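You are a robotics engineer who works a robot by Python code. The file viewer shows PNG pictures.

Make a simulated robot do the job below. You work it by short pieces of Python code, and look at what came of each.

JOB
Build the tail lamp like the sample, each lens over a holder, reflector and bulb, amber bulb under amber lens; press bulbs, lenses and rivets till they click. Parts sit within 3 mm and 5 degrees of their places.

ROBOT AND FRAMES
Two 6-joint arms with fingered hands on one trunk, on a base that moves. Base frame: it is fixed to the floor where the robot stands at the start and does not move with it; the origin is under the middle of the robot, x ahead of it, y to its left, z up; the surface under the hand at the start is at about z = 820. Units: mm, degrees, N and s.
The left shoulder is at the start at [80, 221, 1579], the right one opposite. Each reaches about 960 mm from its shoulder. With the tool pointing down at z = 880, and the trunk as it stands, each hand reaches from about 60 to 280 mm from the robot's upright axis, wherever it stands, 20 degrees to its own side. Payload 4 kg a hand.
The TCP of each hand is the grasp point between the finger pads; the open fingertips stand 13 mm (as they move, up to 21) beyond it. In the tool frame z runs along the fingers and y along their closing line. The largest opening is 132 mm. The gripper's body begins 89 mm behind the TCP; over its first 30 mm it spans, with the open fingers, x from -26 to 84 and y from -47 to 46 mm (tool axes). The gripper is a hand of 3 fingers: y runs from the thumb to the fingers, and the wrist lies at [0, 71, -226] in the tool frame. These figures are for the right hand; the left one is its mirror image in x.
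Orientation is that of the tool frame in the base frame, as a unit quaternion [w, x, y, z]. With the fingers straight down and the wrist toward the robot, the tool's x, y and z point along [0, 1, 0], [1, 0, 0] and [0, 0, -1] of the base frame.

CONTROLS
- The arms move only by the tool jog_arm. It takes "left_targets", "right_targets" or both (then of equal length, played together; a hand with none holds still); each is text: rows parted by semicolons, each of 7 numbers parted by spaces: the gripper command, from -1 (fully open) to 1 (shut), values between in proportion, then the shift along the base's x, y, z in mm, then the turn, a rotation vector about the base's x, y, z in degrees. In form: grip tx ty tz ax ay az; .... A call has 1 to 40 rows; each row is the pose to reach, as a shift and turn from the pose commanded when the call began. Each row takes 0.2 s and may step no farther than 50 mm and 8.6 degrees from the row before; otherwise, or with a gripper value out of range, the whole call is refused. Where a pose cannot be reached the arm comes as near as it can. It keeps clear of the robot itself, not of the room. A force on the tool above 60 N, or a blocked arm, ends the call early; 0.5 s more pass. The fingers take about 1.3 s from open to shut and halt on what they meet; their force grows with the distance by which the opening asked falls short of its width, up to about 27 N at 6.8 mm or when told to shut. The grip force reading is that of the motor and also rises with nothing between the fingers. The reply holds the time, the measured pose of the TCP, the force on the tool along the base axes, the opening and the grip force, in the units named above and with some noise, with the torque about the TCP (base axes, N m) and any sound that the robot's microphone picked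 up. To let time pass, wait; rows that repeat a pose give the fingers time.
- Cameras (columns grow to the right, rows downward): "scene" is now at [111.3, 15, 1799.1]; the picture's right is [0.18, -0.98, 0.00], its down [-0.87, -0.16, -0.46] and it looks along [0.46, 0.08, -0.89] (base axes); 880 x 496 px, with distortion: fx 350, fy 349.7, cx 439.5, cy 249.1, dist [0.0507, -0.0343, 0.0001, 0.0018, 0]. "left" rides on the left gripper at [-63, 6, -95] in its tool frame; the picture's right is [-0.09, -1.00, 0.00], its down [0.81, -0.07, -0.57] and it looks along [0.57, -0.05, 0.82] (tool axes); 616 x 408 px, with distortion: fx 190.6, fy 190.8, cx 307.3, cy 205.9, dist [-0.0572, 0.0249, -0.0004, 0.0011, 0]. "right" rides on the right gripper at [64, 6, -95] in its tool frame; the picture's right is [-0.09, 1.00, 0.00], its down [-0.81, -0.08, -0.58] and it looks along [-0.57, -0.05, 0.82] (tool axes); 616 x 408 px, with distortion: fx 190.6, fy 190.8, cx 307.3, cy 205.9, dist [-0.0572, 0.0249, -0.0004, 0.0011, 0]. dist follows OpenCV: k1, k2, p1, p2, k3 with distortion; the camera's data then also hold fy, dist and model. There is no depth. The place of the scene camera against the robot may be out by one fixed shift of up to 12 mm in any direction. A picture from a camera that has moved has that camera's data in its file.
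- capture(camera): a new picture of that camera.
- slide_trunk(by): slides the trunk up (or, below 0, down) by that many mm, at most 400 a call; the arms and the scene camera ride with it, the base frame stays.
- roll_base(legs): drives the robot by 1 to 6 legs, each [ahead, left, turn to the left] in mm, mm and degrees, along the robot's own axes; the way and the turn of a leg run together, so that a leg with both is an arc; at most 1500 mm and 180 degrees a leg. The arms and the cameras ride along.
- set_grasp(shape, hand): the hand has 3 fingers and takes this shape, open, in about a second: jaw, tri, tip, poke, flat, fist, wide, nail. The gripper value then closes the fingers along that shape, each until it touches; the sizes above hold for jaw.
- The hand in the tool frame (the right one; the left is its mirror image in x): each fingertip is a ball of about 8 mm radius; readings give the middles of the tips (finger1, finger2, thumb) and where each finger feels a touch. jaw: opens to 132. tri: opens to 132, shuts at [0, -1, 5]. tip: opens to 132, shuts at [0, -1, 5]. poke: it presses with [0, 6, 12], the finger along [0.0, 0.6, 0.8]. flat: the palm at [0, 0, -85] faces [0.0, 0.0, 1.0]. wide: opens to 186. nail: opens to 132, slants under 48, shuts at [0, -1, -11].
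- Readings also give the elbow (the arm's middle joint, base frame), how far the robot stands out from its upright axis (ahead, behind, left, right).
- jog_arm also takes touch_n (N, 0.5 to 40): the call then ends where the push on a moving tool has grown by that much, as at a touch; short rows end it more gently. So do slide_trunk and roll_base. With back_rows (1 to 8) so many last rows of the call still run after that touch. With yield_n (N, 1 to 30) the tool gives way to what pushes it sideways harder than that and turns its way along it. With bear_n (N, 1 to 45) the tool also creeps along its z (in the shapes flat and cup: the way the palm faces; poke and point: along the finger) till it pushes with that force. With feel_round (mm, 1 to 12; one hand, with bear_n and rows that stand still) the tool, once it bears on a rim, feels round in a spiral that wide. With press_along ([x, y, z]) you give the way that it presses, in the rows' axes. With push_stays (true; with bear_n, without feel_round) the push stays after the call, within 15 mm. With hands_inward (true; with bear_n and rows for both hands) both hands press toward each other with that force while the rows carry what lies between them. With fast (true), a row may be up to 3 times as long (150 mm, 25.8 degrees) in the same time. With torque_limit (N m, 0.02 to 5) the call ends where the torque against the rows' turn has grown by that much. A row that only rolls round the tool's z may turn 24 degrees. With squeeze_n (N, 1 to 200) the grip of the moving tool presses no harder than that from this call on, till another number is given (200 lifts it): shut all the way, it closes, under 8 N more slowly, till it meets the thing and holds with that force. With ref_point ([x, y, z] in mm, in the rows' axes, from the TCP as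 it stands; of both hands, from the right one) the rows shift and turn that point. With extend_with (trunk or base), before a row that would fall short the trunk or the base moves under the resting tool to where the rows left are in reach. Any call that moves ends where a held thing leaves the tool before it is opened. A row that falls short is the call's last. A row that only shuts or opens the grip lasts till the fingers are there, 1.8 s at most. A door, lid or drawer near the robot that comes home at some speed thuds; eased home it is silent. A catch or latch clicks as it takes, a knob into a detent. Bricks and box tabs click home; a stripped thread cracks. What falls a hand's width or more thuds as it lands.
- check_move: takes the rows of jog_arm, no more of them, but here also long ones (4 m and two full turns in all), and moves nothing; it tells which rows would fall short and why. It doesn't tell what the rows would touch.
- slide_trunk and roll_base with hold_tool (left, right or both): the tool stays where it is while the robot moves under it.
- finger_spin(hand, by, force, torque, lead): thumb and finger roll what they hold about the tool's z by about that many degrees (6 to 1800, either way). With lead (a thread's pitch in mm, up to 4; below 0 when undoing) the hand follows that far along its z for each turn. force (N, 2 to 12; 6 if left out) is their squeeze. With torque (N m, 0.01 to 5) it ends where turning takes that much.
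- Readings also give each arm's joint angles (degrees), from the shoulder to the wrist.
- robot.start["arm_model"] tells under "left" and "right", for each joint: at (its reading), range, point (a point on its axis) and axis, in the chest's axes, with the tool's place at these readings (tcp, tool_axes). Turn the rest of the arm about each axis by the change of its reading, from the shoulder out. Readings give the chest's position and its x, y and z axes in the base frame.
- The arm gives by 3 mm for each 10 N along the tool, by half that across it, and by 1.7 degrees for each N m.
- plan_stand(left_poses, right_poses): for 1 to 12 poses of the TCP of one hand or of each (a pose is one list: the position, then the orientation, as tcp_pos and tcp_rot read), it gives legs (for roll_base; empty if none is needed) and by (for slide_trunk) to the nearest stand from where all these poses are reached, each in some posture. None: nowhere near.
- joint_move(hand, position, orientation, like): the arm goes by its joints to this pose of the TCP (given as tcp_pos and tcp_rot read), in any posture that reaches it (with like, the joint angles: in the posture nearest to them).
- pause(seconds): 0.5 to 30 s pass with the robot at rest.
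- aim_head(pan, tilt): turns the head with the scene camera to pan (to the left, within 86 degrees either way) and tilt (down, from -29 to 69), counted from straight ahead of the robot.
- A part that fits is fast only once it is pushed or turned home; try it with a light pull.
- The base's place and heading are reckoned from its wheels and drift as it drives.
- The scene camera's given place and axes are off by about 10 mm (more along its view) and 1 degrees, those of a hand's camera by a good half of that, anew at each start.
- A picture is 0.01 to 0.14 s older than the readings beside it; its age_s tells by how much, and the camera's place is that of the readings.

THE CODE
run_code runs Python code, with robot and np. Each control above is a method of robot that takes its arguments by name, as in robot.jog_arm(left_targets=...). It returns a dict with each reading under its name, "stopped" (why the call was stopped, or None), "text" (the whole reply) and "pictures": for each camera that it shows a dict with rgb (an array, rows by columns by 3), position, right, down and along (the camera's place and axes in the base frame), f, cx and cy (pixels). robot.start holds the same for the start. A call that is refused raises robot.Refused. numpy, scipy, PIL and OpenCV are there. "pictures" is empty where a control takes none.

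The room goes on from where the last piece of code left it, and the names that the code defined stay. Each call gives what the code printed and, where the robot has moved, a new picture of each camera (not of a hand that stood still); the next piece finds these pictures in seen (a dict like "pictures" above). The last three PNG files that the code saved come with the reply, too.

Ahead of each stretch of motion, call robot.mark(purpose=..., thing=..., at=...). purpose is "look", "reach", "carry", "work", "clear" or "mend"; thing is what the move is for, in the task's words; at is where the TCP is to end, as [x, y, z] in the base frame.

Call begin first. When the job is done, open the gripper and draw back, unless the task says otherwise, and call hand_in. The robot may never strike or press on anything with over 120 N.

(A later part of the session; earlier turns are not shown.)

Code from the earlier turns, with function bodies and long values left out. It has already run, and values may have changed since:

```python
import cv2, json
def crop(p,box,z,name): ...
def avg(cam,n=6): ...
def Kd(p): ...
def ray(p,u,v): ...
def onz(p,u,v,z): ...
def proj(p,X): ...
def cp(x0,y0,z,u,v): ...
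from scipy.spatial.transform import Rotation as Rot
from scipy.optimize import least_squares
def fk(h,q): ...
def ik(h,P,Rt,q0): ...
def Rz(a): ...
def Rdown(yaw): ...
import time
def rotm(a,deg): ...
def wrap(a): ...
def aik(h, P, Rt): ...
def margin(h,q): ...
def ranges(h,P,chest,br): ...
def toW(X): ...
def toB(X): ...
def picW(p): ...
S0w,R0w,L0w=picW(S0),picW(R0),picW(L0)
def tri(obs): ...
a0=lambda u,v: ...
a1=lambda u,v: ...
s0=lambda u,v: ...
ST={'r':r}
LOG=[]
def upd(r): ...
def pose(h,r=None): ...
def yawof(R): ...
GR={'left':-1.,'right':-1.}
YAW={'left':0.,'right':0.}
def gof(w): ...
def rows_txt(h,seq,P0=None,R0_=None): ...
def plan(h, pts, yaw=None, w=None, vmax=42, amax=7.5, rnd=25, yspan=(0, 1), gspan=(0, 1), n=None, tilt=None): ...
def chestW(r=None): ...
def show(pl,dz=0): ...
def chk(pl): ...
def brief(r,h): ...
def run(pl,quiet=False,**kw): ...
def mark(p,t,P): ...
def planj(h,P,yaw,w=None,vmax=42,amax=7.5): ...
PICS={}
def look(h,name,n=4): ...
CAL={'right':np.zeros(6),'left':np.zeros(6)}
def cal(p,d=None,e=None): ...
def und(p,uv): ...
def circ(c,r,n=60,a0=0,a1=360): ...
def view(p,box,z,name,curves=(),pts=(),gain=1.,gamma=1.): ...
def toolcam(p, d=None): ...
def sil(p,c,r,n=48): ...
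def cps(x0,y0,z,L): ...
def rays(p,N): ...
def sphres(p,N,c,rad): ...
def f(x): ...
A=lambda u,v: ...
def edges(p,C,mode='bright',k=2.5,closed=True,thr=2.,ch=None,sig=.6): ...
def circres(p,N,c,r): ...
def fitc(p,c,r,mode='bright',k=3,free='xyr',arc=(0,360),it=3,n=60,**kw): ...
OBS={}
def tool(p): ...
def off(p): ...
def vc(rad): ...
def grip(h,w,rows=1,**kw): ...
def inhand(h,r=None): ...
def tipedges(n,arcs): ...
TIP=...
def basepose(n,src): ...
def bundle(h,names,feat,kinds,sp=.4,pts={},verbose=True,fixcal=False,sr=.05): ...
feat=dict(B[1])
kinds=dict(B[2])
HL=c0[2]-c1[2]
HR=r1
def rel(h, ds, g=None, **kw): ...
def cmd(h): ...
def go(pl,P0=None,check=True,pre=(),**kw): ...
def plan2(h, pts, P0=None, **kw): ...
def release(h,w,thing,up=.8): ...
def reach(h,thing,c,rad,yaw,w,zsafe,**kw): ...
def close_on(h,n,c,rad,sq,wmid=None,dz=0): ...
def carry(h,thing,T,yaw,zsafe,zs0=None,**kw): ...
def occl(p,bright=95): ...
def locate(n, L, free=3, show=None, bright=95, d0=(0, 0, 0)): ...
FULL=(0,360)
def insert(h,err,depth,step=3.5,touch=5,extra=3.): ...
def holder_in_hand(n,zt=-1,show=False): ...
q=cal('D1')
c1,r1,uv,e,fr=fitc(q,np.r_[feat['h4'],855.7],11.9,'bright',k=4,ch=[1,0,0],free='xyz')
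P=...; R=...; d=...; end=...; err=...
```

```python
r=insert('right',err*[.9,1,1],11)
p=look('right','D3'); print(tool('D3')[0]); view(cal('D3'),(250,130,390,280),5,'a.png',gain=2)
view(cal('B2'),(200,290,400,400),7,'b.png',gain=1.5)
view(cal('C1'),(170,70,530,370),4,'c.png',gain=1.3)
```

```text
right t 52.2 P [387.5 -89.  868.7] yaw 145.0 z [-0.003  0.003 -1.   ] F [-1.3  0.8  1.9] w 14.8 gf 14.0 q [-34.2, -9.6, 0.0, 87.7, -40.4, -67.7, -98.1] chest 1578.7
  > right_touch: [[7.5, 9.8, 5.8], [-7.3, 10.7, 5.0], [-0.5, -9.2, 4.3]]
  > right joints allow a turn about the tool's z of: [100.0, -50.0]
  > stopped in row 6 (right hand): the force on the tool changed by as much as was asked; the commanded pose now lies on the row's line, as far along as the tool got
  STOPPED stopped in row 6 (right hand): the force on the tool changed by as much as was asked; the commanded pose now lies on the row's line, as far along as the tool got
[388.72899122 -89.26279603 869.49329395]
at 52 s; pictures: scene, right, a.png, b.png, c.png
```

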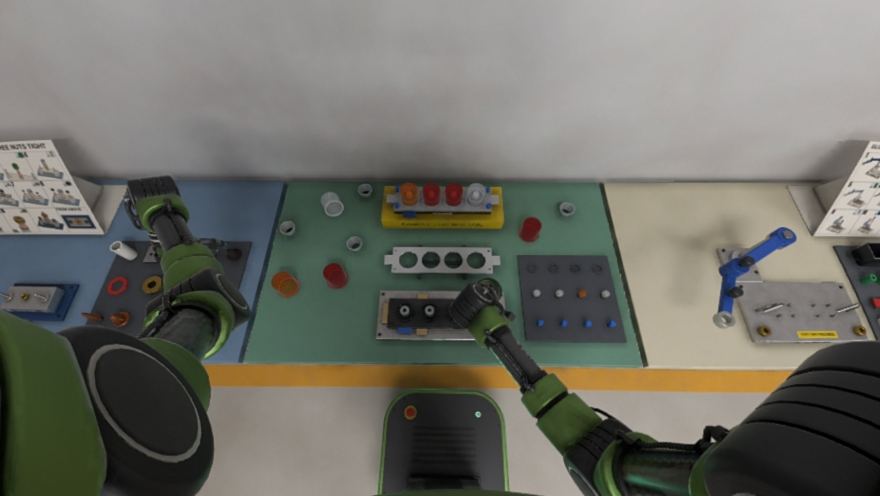

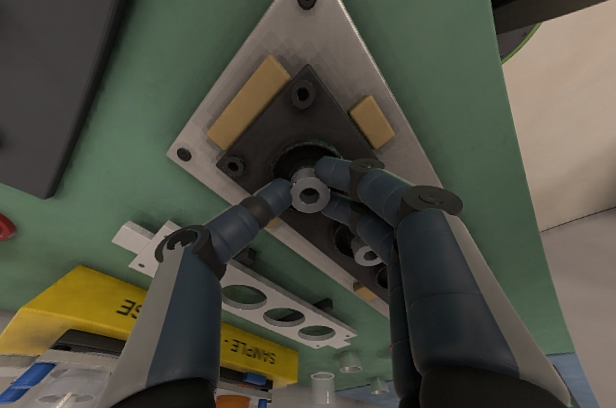

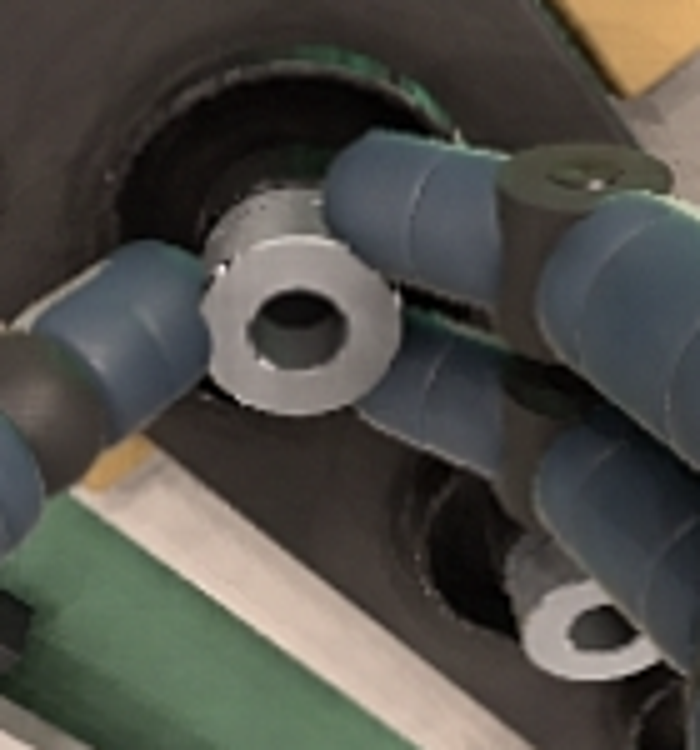

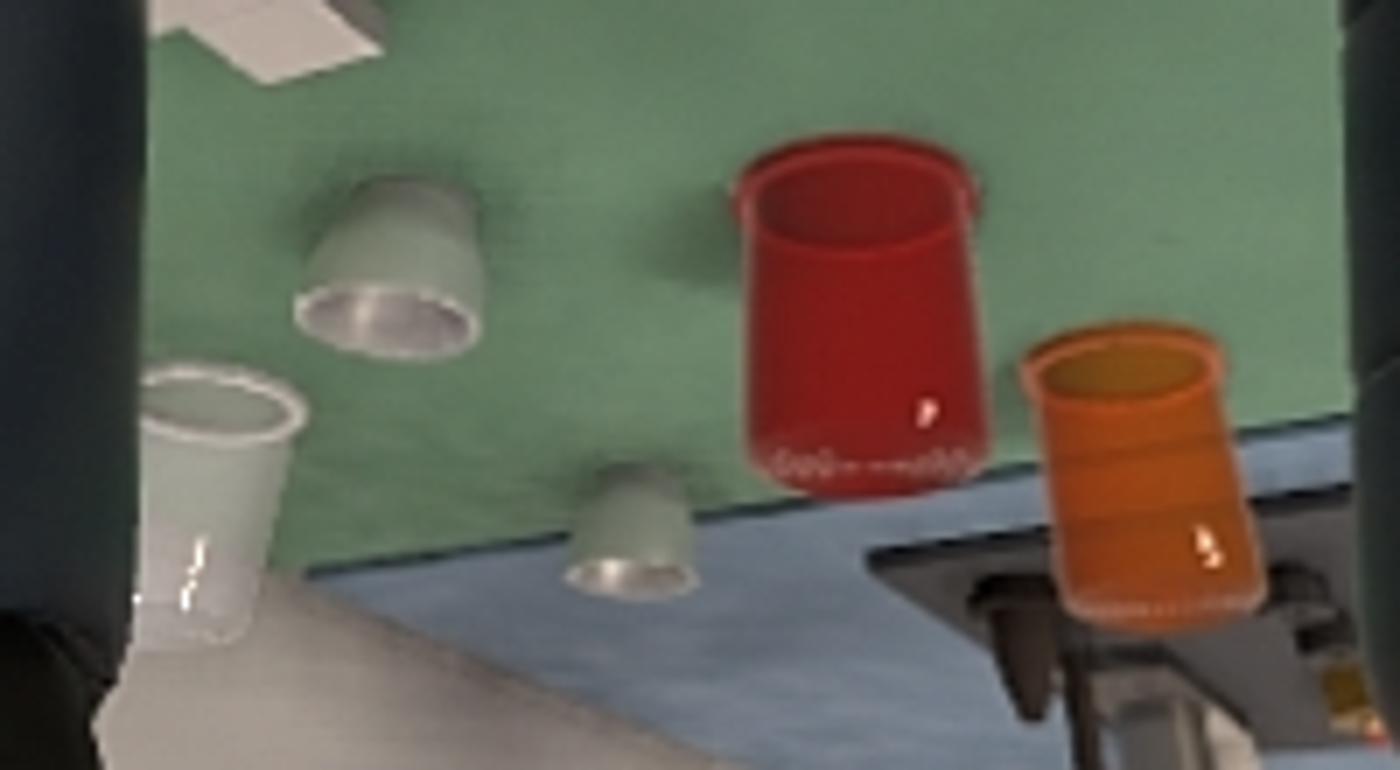

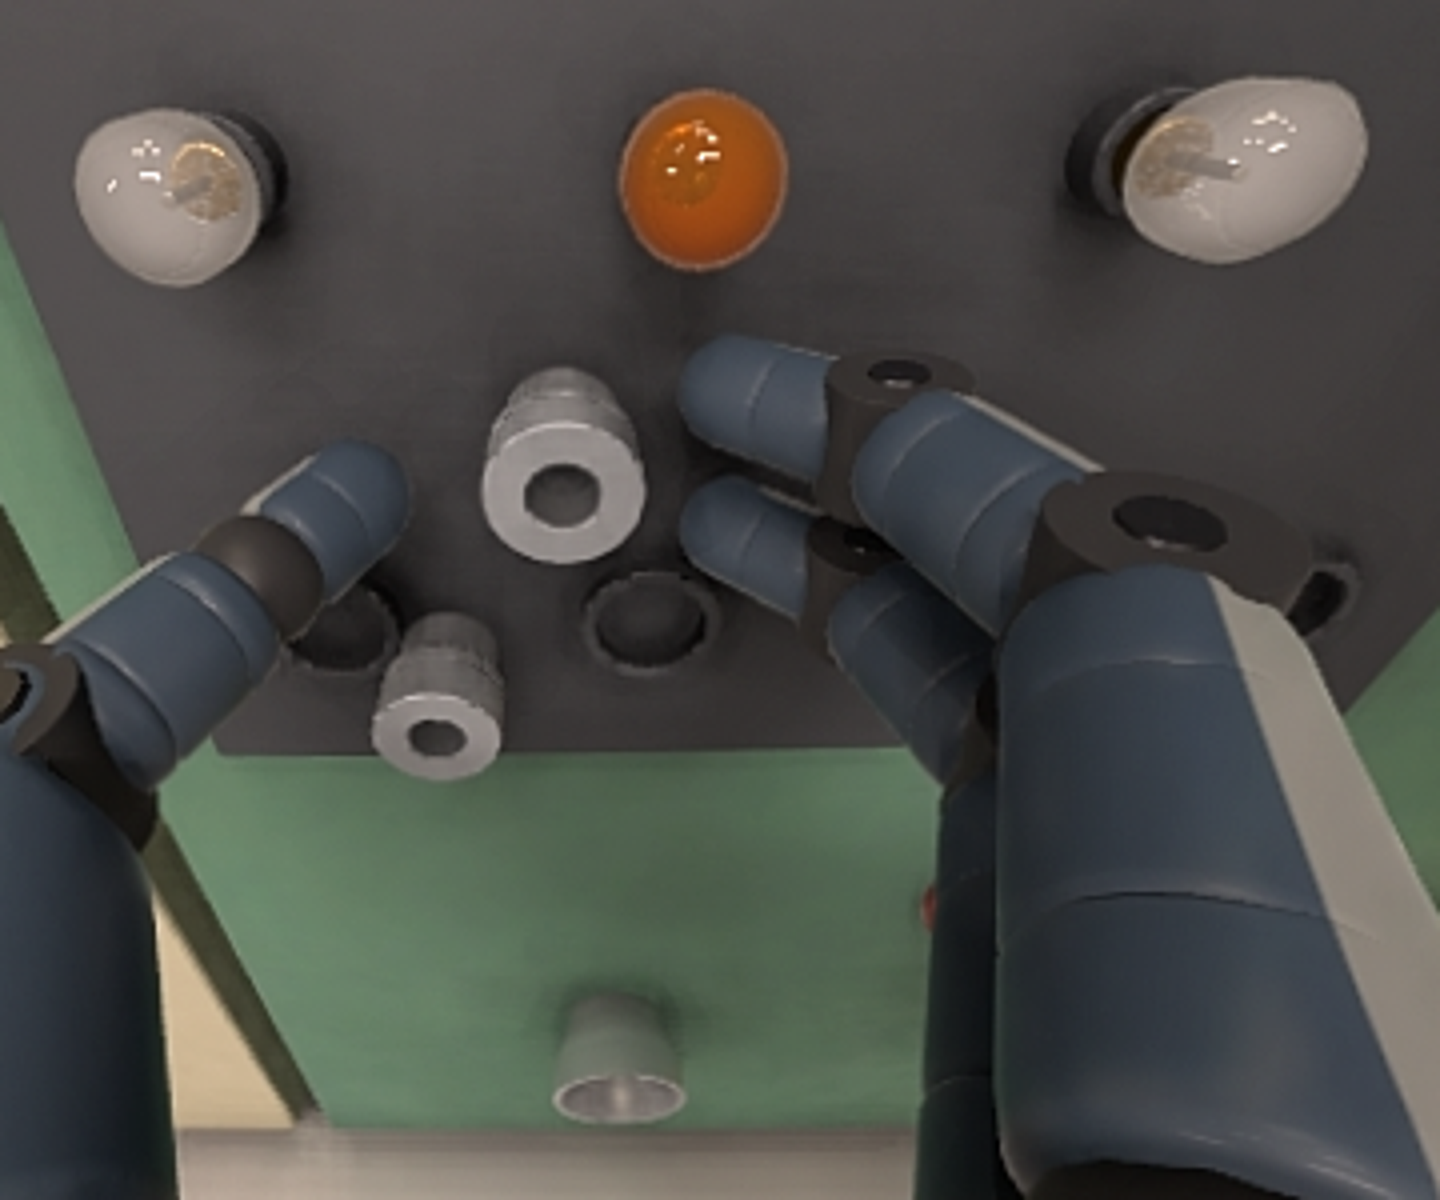

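```python
def T3(*obs):
    X,e=tri([(cal(n),uv) for n,uv in obs]); return X.round(1),e
print('f0',T3(('R1',cp(290,50,6,655,848)),('A2',cp(190,255,6,335,652)),('C1',cp(170,70,4,620,1098))))
z0=T3(('R1',cp(290,50,6,655,848)),('A2',cp(190,255,6,335,652)),('C1',cp(170,70,4,620,1098)))[0][2]
for n,k,uv in [('B2','f1',cp(200,290,7,388,322)),('A1','f1',A(1442,802)),('B2','f2',cp(200,290,7,630,578)),('A4','f2',A(646,882)),('A4','f3',A(305,800))]:
    print(n,k,onz(cal(n),*uv,z0).round(1))
print('f1',T3(('B2',cp(200,290,7,388,322)),('A1',A(1442,802))))
print('red0 bottom',T3(('R1',cp(290,50,6,295,270)),('A2',cp(190,255,6,810,433))), 'top',T3(('R1',cp(290,50,6,345,318)),('A2',cp(190,255,6,826,714))))
for n,k,uv in [('B2','red1',cp(200,290,7,857,200)),('B2','amb',cp(200,290,7,1123,367)),('B2','clr',cp(200,290,7,212,405))]:
    print(n,k,onz(cal(n),*uv,826).round(1))
view(cal('C2'),(0,100,330,340),4.5,'a.png',gain=1.2)
view(cal('D2'),(0,180,420,408),3.6,'b.png',gain=1.3)
view(cal('B1'),(40,230,330,370),5,'c.png',gain=1.3)
```

```text
f0 (array([ 738.2, -379.9,  848.2]), [1.0, 1.5, 0.6])
B2 f1 [602.2 285.4 848.2]
A1 f1 [600.9 290.6 848.2]
B2 f2 [653.3 498.9 848.2]
A4 f2 [651.  497.4 848.2]
A4 f3 [795.4 272.8 848.2]
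f1 (array([594.8, 276.6, 852.3]), [0.1, 0.1])
red0 bottom (array([ 657.5, -254.5,  823.3]), [1.3, 1.3]) top (array([ 657.9, -255.9,  878.5]), [0.3, 0.3])
B2 red1 [490.8 319.6 826. ]
B2 amb [462.2 454.2 826. ]
B2 clr [733.8 366.2 826. ]
at 52 s; pictures: a.png, b.png, c.png
```

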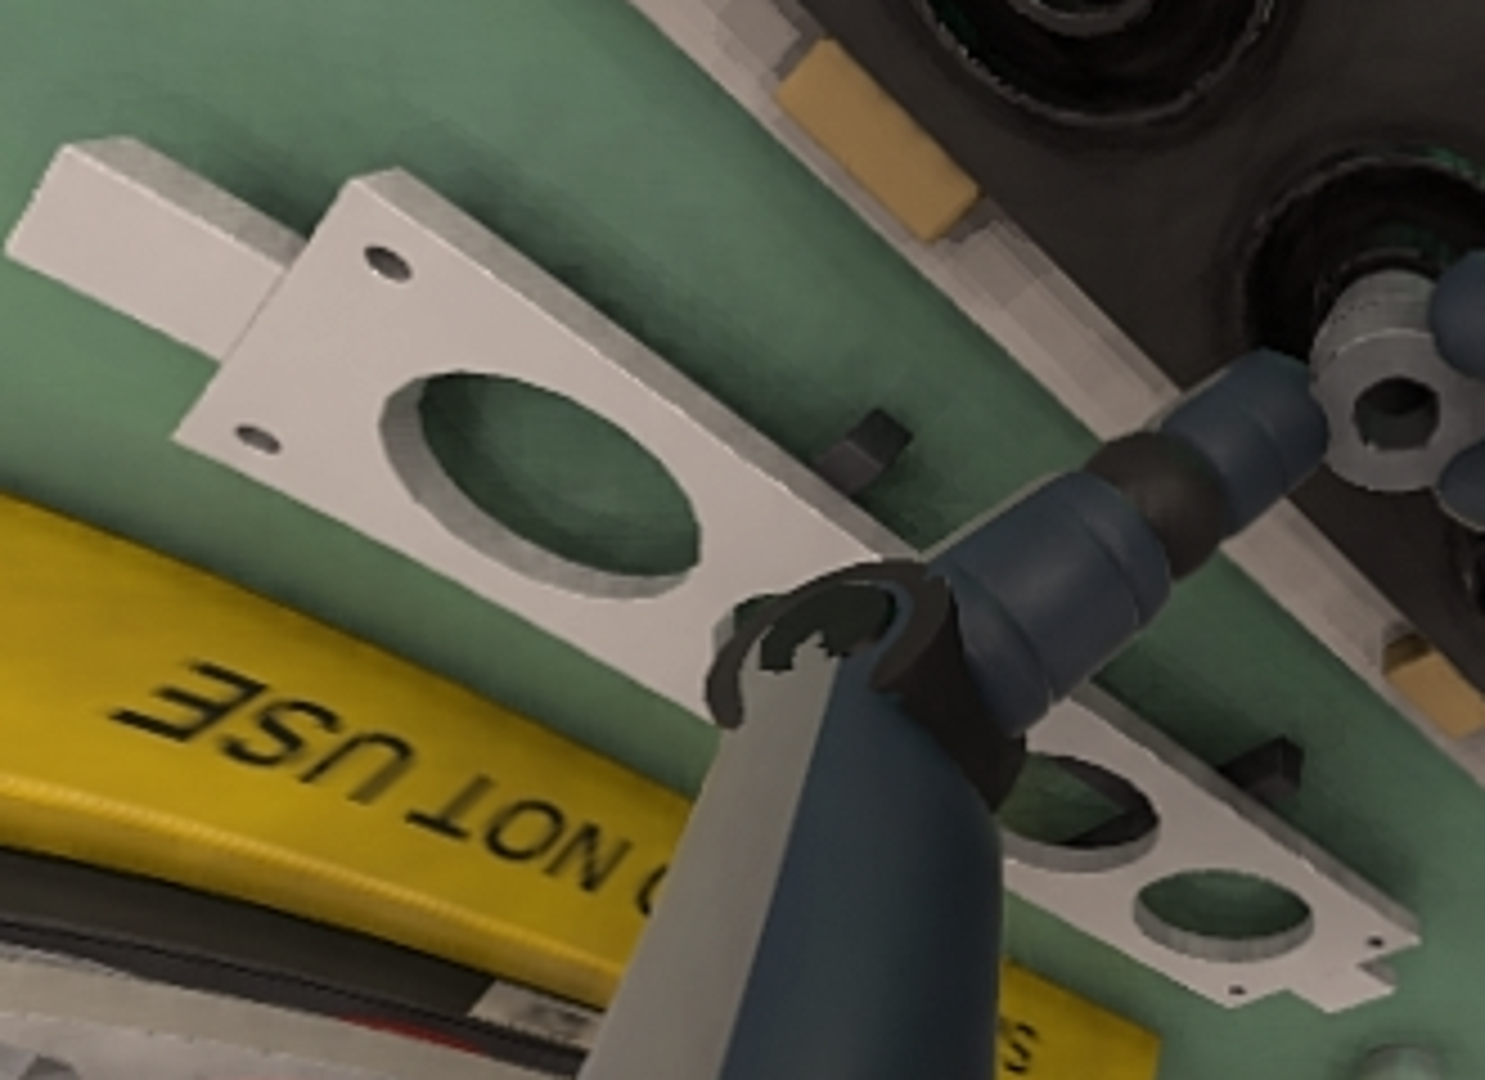

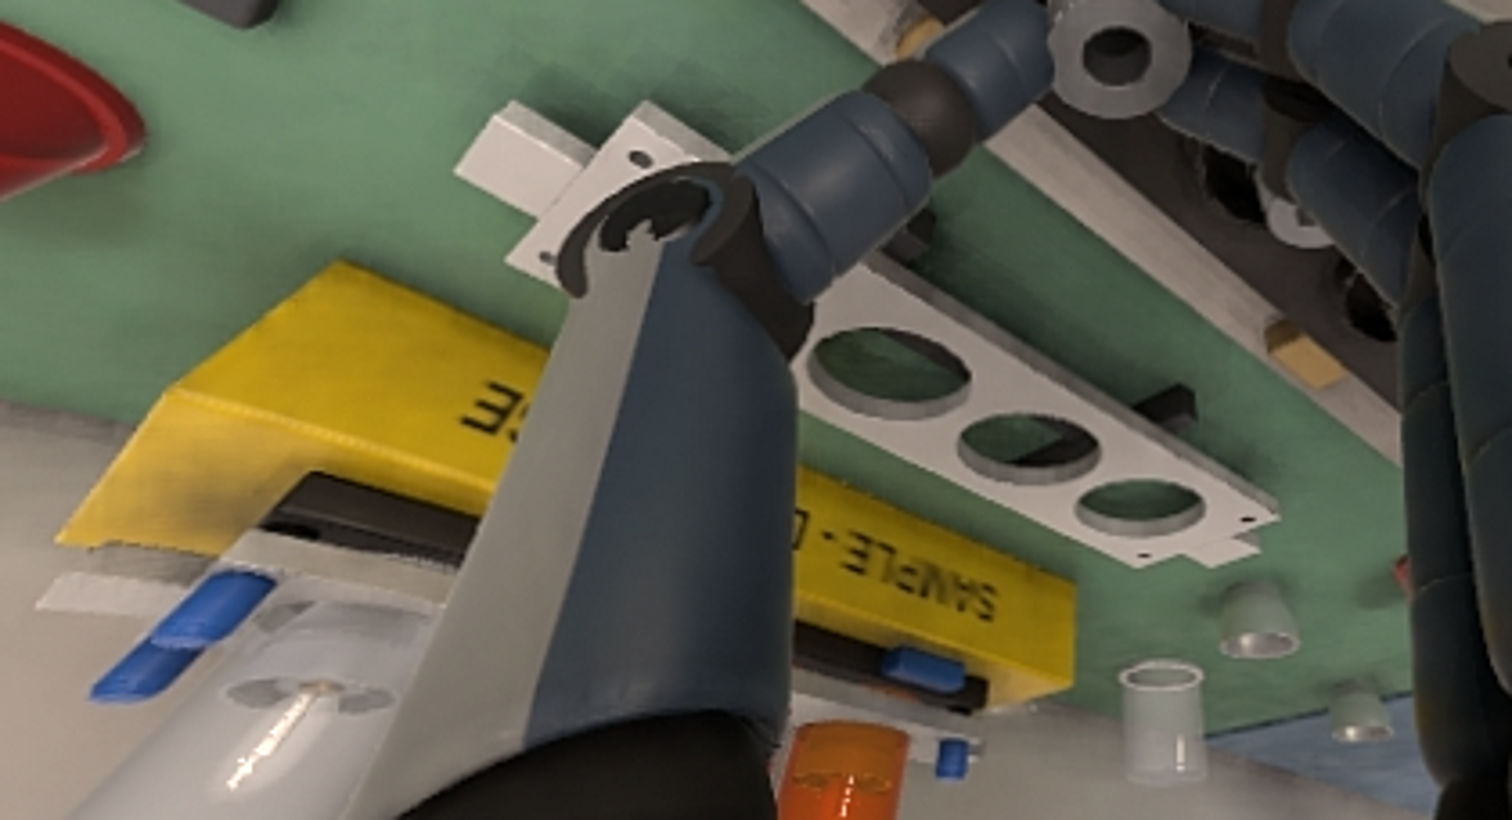

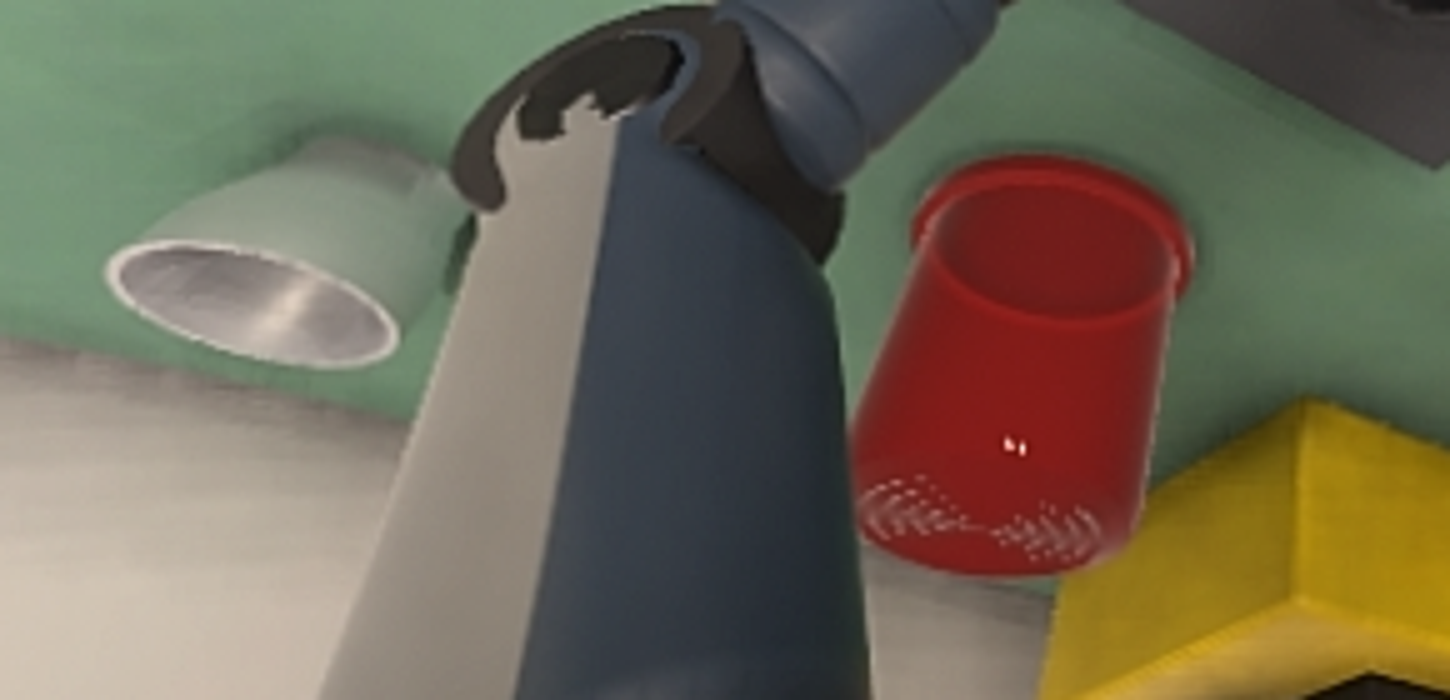

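```python
def handmask(p):
    m=np.zeros((408,616),np.uint8)
    if np.array(p['tips'])[0][1]>60: polys=[[(85,408),(108,265),(170,185),(204,190),(212,408)],[(402,408),(412,185),(425,143),(490,160),(545,210),(616,370),(616,408)]]
    else: polys=[[(88,408),(122,262),(160,228),(212,203),(250,176),(292,176),(298,205),(236,268),(225,300),(224,408)],[(318,155),(352,149),(420,158),(505,195),(616,385),(616,408),(395,408),(386,262),(322,215)]]
    for pl_ in polys:
        a=np.array(pl_)
        if p['h']=='left': a=np.c_[614.6-a[:,0],a[:,1]+19]
        cv2.fillPoly(m,[a.astype(np.int32)],1)
    return m>0
MODE={'ho':('bright',[1,0,0]),'hs':('bright',[1,0,0]),'si':('ridge',None),'so':('ridge',None),'g':('ridge',None),'ft':('ridge',[1,0,0]),'lf':('any',None),'bz':('dark',[1,0,0]),'bo':('dark',None),'bh':('dark',None),'rt':('bright',[1,1,0])}
def auto(n,key,kd,k=3.,minfr=.5,store=True,maxd=5.,d0=(0,0,0),quiet=False):
    q=cal(n); m=handmask(q); c=np.r_[feat[key],kinds[kd][0]]; rr=kinds[kd][1]; d=np.array(d0,float)
    if np.min((circ(c,rr,8)-q['position'])@q['along'])<30: return
    cc=proj(q,c)[0]; C=c-q['position']
    if abs(C@q['right']/(C@q['along']))>1.8 or not(0<cc[0]<616 and 0<cc[1]<408): return
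    for kk in (k,2,1.5):
        uv=edges(q,circ(c+d,rr,48),MODE[kd][0],kk,thr=3,ch=MODE[kd][1],sig=.8)
        uv=uv[~m[np.round(uv[:,1]).astype(int).clip(0,407),np.round(uv[:,0]).astype(int).clip(0,615)]]
        if len(uv)<12: return
        N=und(q,uv); o=least_squares(lambda x:circres(q,N,c+[x[0],x[1],0],rr),d[:2],loss='cauchy',f_scale=.4); d[:2]=o.x
    good=np.abs(o.fun)<.7; fr=good.sum()/48
    if fr>=minfr and np.linalg.norm(d)<maxd:
        if store: OBS[n,key,kd]=uv[good]
        if not quiet: print(n,key,kd,d[:2].round(1),round(fr,2),end=' | ')
        return c+d
feat.update(f0=[738.2,-379.9],f1=[599,283],f2=[652,497],f3=[795,273],l0=[657.7,-255],l1=[491,320],la=[462,454],lc=[734,366])
for n in ['R1','B1']:
    q=cal(n); c1,r1,uv,e,fr=fitc(q,[738.2,-379.9,848.5],18.5,'ridge',k=4,ch=[1,0,0]); print(n,c1.round(1),r1,e,fr)
for n in ['R1','A2','B1']:
    q=cal(n); c1,r1,uv,e,fr=fitc(q,[657.7,-255,824],26,'any',k=3); print(n,c1.round(1),r1,e,fr)
print('bez small',T3(('C2',cp(0,100,4.5,387,263)),('D2',cp(0,180,3.6,641,160))),T3(('C2',cp(0,100,4.5,257,438)),('A1',A(937,699))),T3(('C2',cp(0,100,4.5,387,263)),('A1',A(984,637))))
for u,v in [(387,263),(257,438),(1376,942),(1237,990),(540,487),(1222,915),(349,184),(174,437),(1420,941),(1230,1005),(62,148),(6,250)]:
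    print((u,v),onz(cal('C2'),*cp(0,100,4.5,u,v),848).round(1))
print('boss',T3(('D2',cp(220,70,6,507,116)),('A1',cp(440,100,7,305,280))),T3(('D2',cp(220,70,6,127,510)),('C3',(123,42))))
```

```text
R1 [ 737.2 -379.9  848.5] 21.547860323624473 0.11 1.0
B1 [ 741.4 -379.8  848.5] 21.439345519583135 0.15 0.95
R1 [ 656.9 -254.3  824. ] 26.869041059413615 0.31 0.87
A2 [ 660.1 -256.1  824. ] 26.009059257681532 0.12 0.72
B1 [ 658.4 -254.8  824. ] 28.318342607323057 0.26 0.68
bez small (array([ 521.8, -124.9,  845.2]), [0.1, 0.1]) (array([ 582.8, -124.9,  843.9]), [0.4, 0.4]) (array([ 522.4, -125.2,  844.2]), [0.5, 0.5])
(387, 263) [ 518.4 -123.7  848. ]
(257, 438) [ 576.6 -123.2  848. ]
(1376, 942) [514.8 149.7 848. ]
(1237, 990) [572.7 149.6 848. ]
(540, 487) [546.5 -87.8 848. ]
(1222, 915) [543.2 109.8 848. ]
(349, 184) [ 508.4 -132.   848. ]
(174, 437) [ 587.5 -131.1  848. ]
(1420, 941) [503.3 157.1 848. ]
(1230, 1005) [582.4 156.8 848. ]
(62, 148) [ 534.1 -154.9  848. ]
(6, 250) [ 560.9 -154.6  848. ]
boss (array([ 358.2, -127.4,  850.5]), [0.7, 0.7]) (array([ 418.9, -126.8,  849.5]), [0.3, 0.3])
at 52 s; pictures: none, as the robot has not moved
```

```python
def bundle(h,names,feat,kinds,sp=.8,sr=.12,pts={},verbose=True,fixcal=False,fixed=(),nfev=8):
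    ob=[(n,k,kd,und(PICS[n],uv[::max(1,len(uv)//14)])) for (n,k,kd),uv in OBS.items() if n in names and k in feat and kd in kinds and len(uv)>5]
    tp=[(n,i,und(PICS[n],uv[::2])) for n,i,uv in TIP if PICS[n]['h']==h and len(uv)>2]
    fk_=[k for k in feat if any(o[1]==k for o in ob) and k not in fixed]; kk=[k for k in kinds if any(o[2]==k for o in ob) and k not in fixed]
    x0=np.r_[CAL[h],8.,np.ravel([feat[k][:2] for k in fk_]),np.ravel([kinds[k] for k in kk]),np.zeros(6*len(names))]
    def un(x):
        i=7; F=dict(feat); F.update(zip(fk_,x[i:i+2*len(fk_)].reshape(-1,2))); i+=2*len(fk_)
        K=dict(kinds); K.update(zip(kk,x[i:i+2*len(kk)].reshape(-1,2))); i+=2*len(kk)
        return F,K,dict(zip(names,x[i:].reshape(-1,6)))
    NN=np.concatenate([o[3] for o in ob]); ci=np.concatenate([[names.index(o[0])]*len(o[3]) for o in ob]); oi=np.concatenate([[j]*len(o[3]) for j,o in enumerate(ob)])
    M0=[]; 
    for n in names:
        p=PICS[n]; U,_,Vt=np.linalg.svd(np.stack([p['right'],p['down'],p['along']],1)); M0.append(U@Vt)
    M0=np.array(M0); P0=np.array([PICS[n]['position'] for n in names]); ish=np.array([PICS[n]['h']==h for n in names]); oth=CAL['left' if h=='right' else 'right']
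    def f(x,split=False):
        F,K,E=un(x); Ev=np.array(list(E.values())); D=np.where(ish[:,None],x[:6],oth)
        pos=P0+np.einsum('nij,nj->ni',M0,D[:,:3])+Ev[:,:3]; M=Rot.from_rotvec(np.radians(Ev[:,3:])).as_matrix()@M0@Rot.from_rotvec(np.radians(D[:,3:])).as_matrix()
        C=np.array([[*F[k][:2],*K[kd]] for n,k,kd,N in ob])[oi]
        R=np.einsum('nij,nj->ni',M[ci],NN); R/=np.linalg.norm(R,axis=1)[:,None]; o=pos[ci]
        t=(C[:,2]-o[:,2])/R[:,2]; d=(o+R*t[:,None])[:,:2]-C[:,:2]; L=np.linalg.norm(d,axis=1); n_=np.c_[d/L[:,None],0*L]
        m=np.cross(R,np.c_[-n_[:,1],n_[:,0],0*L]); m/=np.linalg.norm(m,axis=1)[:,None]
        a=(L-C[:,3])*np.abs((m*n_).sum(1))*190/t/.5
        b=np.concatenate([sphres(toolcam(n,x[:6]),N,PICS[n]['tips'][i],x[6]) for n,i,N in tp])/2.5 if tp else np.zeros(0)
        d=np.r_[np.ravel(Ev[:,:3])/sp,np.ravel(Ev[:,3:])/sr,x[3:6]/.7,x[6]-8,(x[:6]-CAL[h])*(1e3 if fixcal else 0),(x[7:]-x0[7:])*1e-2]
        d=np.r_[d,(np.array(F['s1'])-2*np.array(F['s2'])+F['s3'])/.1,(np.array(F['s2'])-2*np.array(F['s3'])+F['s4'])/.1]
        return (a,b,d) if split else np.r_[a,b,d]
    o=least_squares(f,x0,loss='soft_l1',f_scale=1.5,max_nfev=nfev); F,K,E=un(o.x)
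    if verbose:
        print('cost %.1f'%o.cost,'cal',o.x[:7].round(2),'rms',[round(float(np.sqrt(np.mean(v**2))),2) for v in f(o.x,True) if len(v)])
        print({k:F[k].round(1).tolist() for k in fk_}); print({k:K[k].round(2).tolist() for k in kk}); print({k:v.round(2).tolist() for k,v in E.items()})
    return o.x[:6],F,K,E
kinds.update(ft=[848.5,21.5],bz=[844.5,26],bh=[844.5,3],bo=[850,2.8],hs=[871.7,11.9],rt=[856.5,5.7])
feat.update(z4=[552,-87.5],z3=[551.3,-19.5],z2=[550.5,48.5],z1=[549.8,116.5],k1=[522,-125],k2=[582.8,-124.7],k3=[519,154],k4=[579.5,154.5],o1=[358,-126],o2=[418.5,-125.5],o3=[355,153],o4=[415.5,154],
  r1=[364,-255],r2=[365,-319.5],r3=[366,-384],r4=[367,-448],g4=[535.7,-444.5])
c1,r1,uv,e,fr=fitc(cal('C2'),[552,-87.5,844.5],26,'dark',k=4,ch=[1,0,0]); print(c1,r1,e,fr); kinds['bz'][1]=r1
RN=['R1','A1','A2','A4','A5','A6','B1','B2','B3','C1','C2','C3','D1','D2','D3']
placed={'s1':RN[6:],'s2':RN[9:],'s3':RN[12:],'s4':[]}
for n in RN:
    for k in ['s1','s2','s3','s4']:
        auto(n,k,'so',quiet=True)
        if n in placed[k]: auto(n,k,'hs',quiet=True,minfr=.6)
        else: auto(n,k,'si',quiet=True)
    for k in ['f0','f1','f2','f3']: auto(n,k,'ft',k=4,minfr=.7,maxd=12)
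    for k in ['z1','z2','z3','z4']: auto(n,k,'bz',minfr=.7,quiet=True)
    for k in ['k1','k2','k3','k4']: auto(n,k,'bh',minfr=.85,quiet=True)
    for k in ['o1','o2','o3','o4']: auto(n,k,'bo',minfr=.85,quiet=True)
    for k in ['g1','g2','g3','g4']: auto(n,k,'g',minfr=.7,quiet=True)
    if n in RN[:2]:
        for k in ['r1','r2','r3','r4']: auto(n,k,'rt',k=2,minfr=.8,quiet=True)
for n,k in [('B1','h1'),('C1','h3'),('C1','h4'),('D1','h4')]: auto(n,k,'ho')
print(len(OBS)); t=time.time()
B=bundle('right',RN,feat,kinds); print(time.time()-t)
```

```text
[552.0857481  -85.97185898 844.5       ] 28.443321584229036 0.13 1.0
R1 f0 ft [-1.3  0.1] 0.88 | B1 f0 ft [2.9 0.2] 0.71 | B2 f1 ft [2.3 0.3] 0.71 | B3 f1 ft [2.  2.8] 0.73 | C1 f0 ft [-0.2 -0.1] 0.75 | D1 f0 ft [0.9 0.3] 0.81 | C1 h4 ho [-0.7 -0.4] 0.96 | 97
cost 195.5 cal [ 1.62  5.01  4.13  0.04 -0.57  0.41  7.94] rms [0.49, 0.35, 0.4]
{'h1': [514.7, -291.4], 'h2': [407.9, -284.9], 'h3': [492.2, -398.0], 'h4': [544.1, -421.4], 'g1': [533.9, -253.1], 'g2': [534.2, -316.9], 'g3': [535.1, -380.2], 's2': [386.2, 47.8], 's1': [385.5, 115.7], 's4': [387.5, -88.1], 's3': [386.8, -20.1], 'f0': [737.9, -380.1], 'f1': [599.2, 282.8], 'z4': [551.9, -86.5], 'z3': [551.2, -18.7], 'z2': [550.7, 49.1], 'z1': [549.8, 116.5], 'k1': [522.2, -125.2], 'k2': [582.4, -125.0], 'k3': [519.1, 154.5], 'k4': [579.2, 154.8], 'o1': [358.0, -126.4], 'o2': [418.2, -126.4], 'o4': [415.1, 154.3], 'r1': [364.3, -254.9], 'r2': [365.0, -318.6], 'g4': [535.7, -444.6]}
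{'ho': [855.53, 11.87], 'hi': [855.71, 5.45], 'g': [835.51, 12.46], 'si': [857.68, 11.72], 'so': [854.06, 24.66], 'ft': [848.78, 21.08], 'bz': [844.19, 28.41], 'bh': [844.24, 2.95], 'bo': [850.37, 2.92], 'hs': [871.65, 11.96], 'rt': [856.47, 5.75]}
{'R1': [0.06, -0.11, 0.16, -0.14, -0.06, 0.14], 'A1': [0.27, 0.27, -0.39, 0.07, -0.03, 0.07], 'A2': [0.08, 0.12, -0.17, -0.07, -0.04, 0.16], 'A4': [-0.53, -0.2, 0.22, -0.1, 0.1, -0.08], 'A5': [0.5, -0.21, 0.29, -0.09, -0.29, -0.12], 'A6': [2.22, -0.47, -0.25, -0.14, 0.01, -0.12], 'B1': [-0.7, -0.56, 0.2, 0.04, 0.15, 0.07], 'B2': [0.21, 0.64, -0.27, 0.09, 0.11, 0.05], 'B3': [-1.36, -0.59, 0.17, -0.04, 0.02, -0.05], 'C1': [0.26, 0.21, 0.14, 0.03, -0.06, 0.04], 'C2': [-0.32, 0.47, -0.1, 0.02, 0.04, -0.09], 'C3': [-0.18, 0.09, 0.06, -0.08, -0.05, -0.05], 'D1': [-0.02, 0.11, 0.06, 0.02, 0.02, 0.01], 'D2': [-0.17, 0.39, -0.11, 0.13, 0.03, 0.01], 'D3': [-0.03, 0.02, -0.04, -0.0, 0.01, -0.0]}
2.7680788040161133
at 52 s; pictures: none, as the robot has not moved
```

```python
CAL['right']=B[0].copy(); feat={k:np.array(v,float) for k,v in B[1].items()}; kinds={k:np.array(v,float) for k,v in B[2].items()}
def ranges(h,P,chest,br=0,mg=5):
    ok=[]
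    for yaw in (range(60,260,5) if h=='right' else range(-255,-55,5)):
        o=aik(h,np.array([P[0]-3,P[1],P[2]-chest]),Rdown(yaw))
        if o and margin(h,o[br])>mg and abs(o[br][5])>12 and (o[br][6]<-30 if h=='right' else True): ok.append(yaw)
    rs=[]
    for y in ok:
        if rs and y-rs[-1][1]==5: rs[-1][1]=y
        else: rs.append([y,y])
    return rs
for chest in (1420,1380,1350,1320):
    print('--',chest)
    for h,L in (('right',[(738,-380,848),(738,-380,890),(387,-88,905),(387,-88,925),(387,-20,965),(365,-448,850),(365,-255,890)]),('left',[(795,273,848),(795,273,885),(652,497,848),(734,366,872),(599,283,848),(386,116,908),(386,48,908),(387,-20,908),(386,116,965),(387,-88,965)])):
        print(h,[(P,ranges(h,P,chest)) for P in L])
print('sample refl rim',T3(('D2',cp(0,180,3.6,310,693)),('A1',cp(290,280,7,545,598))))
print('sample rivet top',T3(('D2',cp(0,180,3.6,180,635)),('A1',cp(290,280,7,443,525))))
print('sample bezel corner top',T3(('D2',cp(0,180,3.6,220,557)),('A1',cp(290,280,7,412,447))),'bottom',T3(('D2',cp(0,180,3.6,245,531)),('A1',cp(290,280,7,413,418))))
print('sample housing bottom corner',T3(('D2',cp(0,180,3.6,312,472)),('A1',cp(290,280,7,408,346))))
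print('sample block bottom corner',T3(('D2',cp(0,180,3.6,340,261)),('A1',cp(290,280,7,272,102))))
```

```text
-- 1420
right [((738, -380, 848), [[125, 155]]), ((738, -380, 890), [[105, 155]]), ((387, -88, 905), [[120, 190]]), ((387, -88, 925), [[125, 190]]), ((387, -20, 965), [[140, 200]]), ((365, -448, 850), [[60, 130]]), ((365, -255, 890), [[90, 160]])]
left [((795, 273, 848), []), ((795, 273, 885), [[-185, -185], [-165, -165]]), ((652, 497, 848), [[-235, -165], [-145, -75]]), ((734, 366, 872), [[-230, -180], [-155, -105]]), ((599, 283, 848), [[-255, -185], [-160, -60]]), ((386, 116, 908), [[-255, -210], [-185, -120]]), ((386, 48, 908), [[-255, -220], [-195, -125]]), ((387, -20, 908), [[-255, -230], [-205, -135]]), ((386, 116, 965), [[-255, -245], [-150, -130]]), ((387, -88, 965), [[-255, -240], [-210, -150]])]
-- 1380
right [((738, -380, 848), [[105, 155]]), ((738, -380, 890), [[90, 155]]), ((387, -88, 905), [[130, 190]]), ((387, -88, 925), [[135, 170]]), ((387, -20, 965), [[150, 185]]), ((365, -448, 850), [[60, 130]]), ((365, -255, 890), [[100, 125]])]
left [((795, 273, 848), [[-190, -185], [-165, -160]]), ((795, 273, 885), [[-215, -185], [-165, -135]]), ((652, 497, 848), [[-250, -165], [-140, -60]]), ((734, 366, 872), [[-245, -180], [-155, -90]]), ((599, 283, 848), [[-255, -185], [-160, -70]]), ((386, 116, 908), [[-255, -230], [-165, -125]]), ((386, 48, 908), [[-255, -225], [-195, -135]]), ((387, -20, 908), [[-255, -230], [-205, -140]]), ((386, 116, 965), []), ((387, -88, 965), [[-255, -240], [-210, -160]])]
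-- 1350
right [((738, -380, 848), [[95, 155]]), ((738, -380, 890), [[80, 155]]), ((387, -88, 905), [[135, 160]]), ((387, -88, 925), [[140, 145]]), ((387, -20, 965), [[160, 165]]), ((365, -448, 850), [[60, 130]]), ((365, -255, 890), [])]
left [((795, 273, 848), [[-210, -185], [-165, -140]]), ((795, 273, 885), [[-225, -190], [-165, -125]]), ((652, 497, 848), [[-255, -165], [-140, -60]]), ((734, 366, 872), [[-255, -180], [-155, -80]]), ((599, 283, 848), [[-255, -185], [-160, -80]]), ((386, 116, 908), [[-255, -255], [-140, -135]]), ((386, 48, 908), [[-255, -235], [-180, -140]]), ((387, -20, 908), [[-255, -235], [-200, -150]]), ((386, 116, 965), []), ((387, -88, 965), [[-255, -240], [-205, -165]])]
-- 1320
right [((738, -380, 848), [[85, 155]]), ((738, -380, 890), [[70, 155]]), ((387, -88, 905), []), ((387, -88, 925), []), ((387, -20, 965), []), ((365, -448, 850), [[70, 125]]), ((365, -255, 890), [])]
left [((795, 273, 848), [[-225, -185], [-165, -125]]), ((795, 273, 885), [[-235, -190], [-165, -115]]), ((652, 497, 848), [[-255, -170], [-140, -60]]), ((734, 366, 872), [[-255, -180], [-155, -70]]), ((599, 283, 848), [[-255, -190], [-160, -85]]), ((386, 116, 908), []), ((386, 48, 908), [[-160, -150]]), ((387, -20, 908), [[-255, -235], [-200, -155]]), ((386, 116, 965), []), ((387, -88, 965), [[-255, -245], [-205, -175]])]
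sample refl rim (array([734.9, -86.7, 912.3]), [0.4, 0.4])
sample rivet top (array([ 705. , -125.6,  908.7]), [0.4, 0.4])
sample bezel corner top (array([ 699.9, -133. ,  894.4]), [0.3, 0.3]) bottom (array([ 695.9, -133.4,  889.4]), [0.2, 0.2])
sample housing bottom corner (array([ 695.1, -132.2,  873.2]), [0.3, 0.3])
sample block bottom corner (array([ 672.2, -171.8,  824.7]), [0.5, 0.5])
at 52 s; pictures: none, as the robot has not moved
```

```python
def planj(h,P,yaw,w=None,vmax=44,amax=7.8,n=None):
    c=toW(ST['r']['chest position']); Pm,Rs=pose(h); P0=cmd(h)
    q0=aik(h,P0-c,Rs)[0]; q1=aik(h,np.array(P)-c,Rdown(yaw))[0]
    g0=GR[h]; g1=g0 if w is None else gof(w)
    pa,Ra,_=fk(h,q0); pb,Rb,_=fk(h,q1); ea=P0-c-pa; eb=np.array(P)-c-pb
    for N in ([n] if n else range(2,41)):
        v=np.minimum(1,np.minimum((np.arange(N)+1)/2.5,(N-np.arange(N))/3.)); f=np.cumsum(v)/v.sum(); seq=[]
        for t in f:
            p,R,_=fk(h,q0+(q1-q0)*t); seq.append((g0+(g1-g0)*t,p+c+ea*(1-t)+eb*t,Rot.from_matrix(R).as_matrix()))
        seq[-1]=(g1,np.array(P,float),Rdown(yaw))
        Ps=[P0]+[q[1] for q in seq]; Rr=[Rs]+[q[2] for q in seq]
        ds=max(np.linalg.norm(Ps[i+1]-Ps[i]) for i in range(N)); da=max(np.degrees(Rot.from_matrix(Rr[i+1]@Rr[i].T).magnitude()) for i in range(N))
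        if ds<=vmax and da<=amax: break
    return dict(h=h,seq=seq,yaw=yaw,g=g1,P0=P0)
def txt2(*pls):
    N=max(len(p['seq']) for p in pls); a={}
    for p in pls: a[p['h']+'_targets']=rows_txt(p['h'],p['seq']+[p['seq'][-1]]*(N-len(p['seq'])),p['P0'],pose(p['h'])[1])
    return a
def go2(*pls,**kw):
    a=txt2(*pls); t=robot.check_move(**a)['text']
    if 'every row' not in t: print(t); raise RuntimeError('short')
    r=upd(robot.jog_arm(**a,**kw)); LOG.append(r['text'])
    for p in pls: GR[p['h']]=p['g']; YAW[p['h']]=p['yaw']; brief(r,p['h'])
    return r
def release(h,w,thing):
    mark('clear',thing,pose(h)[0]); return rel(h,[[0,0,0]],g=gof(w))
DZ=208
TL=np.r_[feat['f1'],895+DZ]; TR=np.r_[feat['f0'],890+DZ]
pL=planj('left',TL,-135,w=64); print(len(pL['seq'])); show(pL)
print(robot.check_move(**txt2(pL))['text'])
```

```text
20
[448. 588. 988.] -3 [  40.   32.   53.  -27. -114.  -47.]
[465. 575. 991.] -8 [  38.   31.   55.  -27. -112.  -51.]
[484. 558. 994.] -15 [  36.   31.   57.  -27. -110.  -57.]
[501. 540. 999.] -23 [  34.   30.   59.  -27. -109.  -62.]
[ 517.  522. 1003.] -30 [  32.   29.   62.  -27. -107.  -67.]
[ 530.  503. 1009.] -37 [  29.   28.   64.  -27. -105.  -72.]
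[ 543.  484. 1014.] -45 [  27.   27.   67.  -27. -104.  -77.]
[ 553.  465. 1020.] -53 [  25.   26.   69.  -27. -102.  -83.]
[ 562.  445. 1026.] -61 [  23.   25.   72.  -27. -100.  -88.]
[ 570.  427. 1033.] -68 [ 21.  24.  74. -27. -98. -93.]
[ 577.  408. 1039.] -76 [ 19.  23.  77. -27. -97. -98.]
[ 582.  390. 1046.] -84 [  16.   23.   79.  -27.  -95. -104.]
[ 586.  373. 1053.] -92 [  14.   22.   82.  -27.  -93. -109.]
[ 590.  356. 1060.] -99 [  12.   21.   84.  -27.  -91. -114.]
[ 592.  340. 1068.] -107 [  10.   20.   87.  -27.  -90. -119.]
[ 595.  325. 1076.] -114 [   8.   19.   89.  -27.  -88. -124.]
[ 596.  311. 1085.] -121 [   6.   18.   92.  -27.  -86. -130.]
[ 598.  296. 1093.] -128 [   3.   17.   94.  -27.  -84. -135.]
[ 599.  287. 1100.] -133 [   2.   17.   96.  -27.  -83. -138.]
[ 599.  283. 1103.] -135 [   1.   16.   97.  -27.  -83. -140.]
every row is in reach
left fingertips at the last pose, as now bent (base frame): [[501.0, 377.0, 1099.0], [523.0, 368.0, 1099.0], [570.0, 510.0, 1099.0]]
at 52 s; pictures: scene
```

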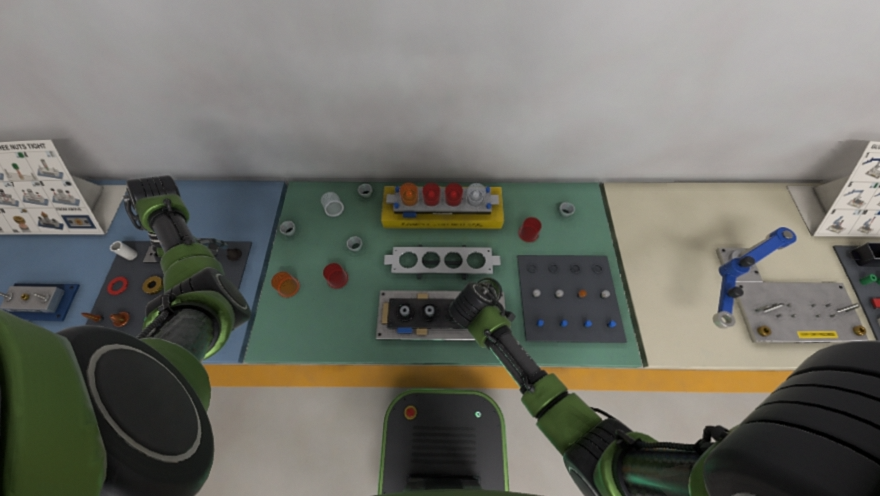

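```python
def onx(q,uv,x):
    r=ray(q,*uv); return (q['position']+r*(x-q['position'][0])/r[0]).round(1)
for n,L in [('A1',[('thumb dist',A(572,537),0),('thumb mid disc',A(385,622),12),('thumb outer',A(308,670),8),('f1 dist disc',A(1002,410),21),('f1 mid disc',A(1177,503),24),('f1 outer',A(1268,520),22)]),
            ('C1',[('thumb dist',cp(170,70,4,262,572),0),('f1 dist disc',cp(170,70,4,900,373),21),('f1 mid disc',cp(170,70,4,1170,522),24),('f1 outer',cp(170,70,4,1311,550),24),('f1 dist outer',cp(170,70,4,976,385),21)]),
            ('R1',[('thumb mid disc',(146,256),12),('thumb outer',(110,274),8),('f1 mid disc',(497,205),24),('f1 outer',(543,215),24)])]:
    q=toolcam(n); print(n,q['tips'][0],[(a,onx(q,uv,x).tolist()) for a,uv,x in L])
print('back edge',[onz(cal(n),*uv,824).round(0) for n,uv in [('C1',cp(170,70,4,600,1128)),('C1',cp(170,70,4,330,1122)),('R1',(510,60)),('R1',(485,150)),('B2',cp(200,290,7,300,575)),('B1',cp(40,230,5,200,370))]])
view(PICS['L1'],(0,30,360,170),4,'a.png',gain=1.5)
view(PICS['R1'],(300,0,616,408),2.5,'b.png',gain=1.3)
view(S0w,(480,120,800,220),4,'c.png',gain=1.3)
```

```text
A1 [11.9 32.5  4.9] [('thumb dist', [0.0, -41.7, -14.4]), ('thumb mid disc', [12.0, -54.1, -48.6]), ('thumb outer', [8.0, -65.3, -53.2]), ('f1 dist disc', [21.0, 44.2, -16.0]), ('f1 mid disc', [24.0, 49.6, -50.8]), ('f1 outer', [22.0, 58.9, -52.7])]
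C1 [11.3 27.7  5.2] [('thumb dist', [0.0, -38.4, -13.2]), ('f1 dist disc', [21.0, 42.2, -14.6]), ('f1 mid disc', [24.0, 47.7, -50.2]), ('f1 outer', [24.0, 54.0, -54.5]), ('f1 dist outer', [21.0, 48.5, -19.3])]
R1 [12.  74.3  4.5] [('thumb mid disc', [12.0, -54.6, -52.0]), ('thumb outer', [8.0, -68.0, -55.6]), ('f1 mid disc', [24.0, 54.6, -53.6]), ('f1 outer', [24.0, 60.8, -58.7])]
back edge [array([ 845., -383.,  824.]), array([ 839., -506.,  824.]), array([ 840., -239.,  824.]), array([ 859., -338.,  824.]), array([830., 534., 824.]), array([ 852., -402.,  824.])]
at 52 s; pictures: a.png, b.png, c.png
```

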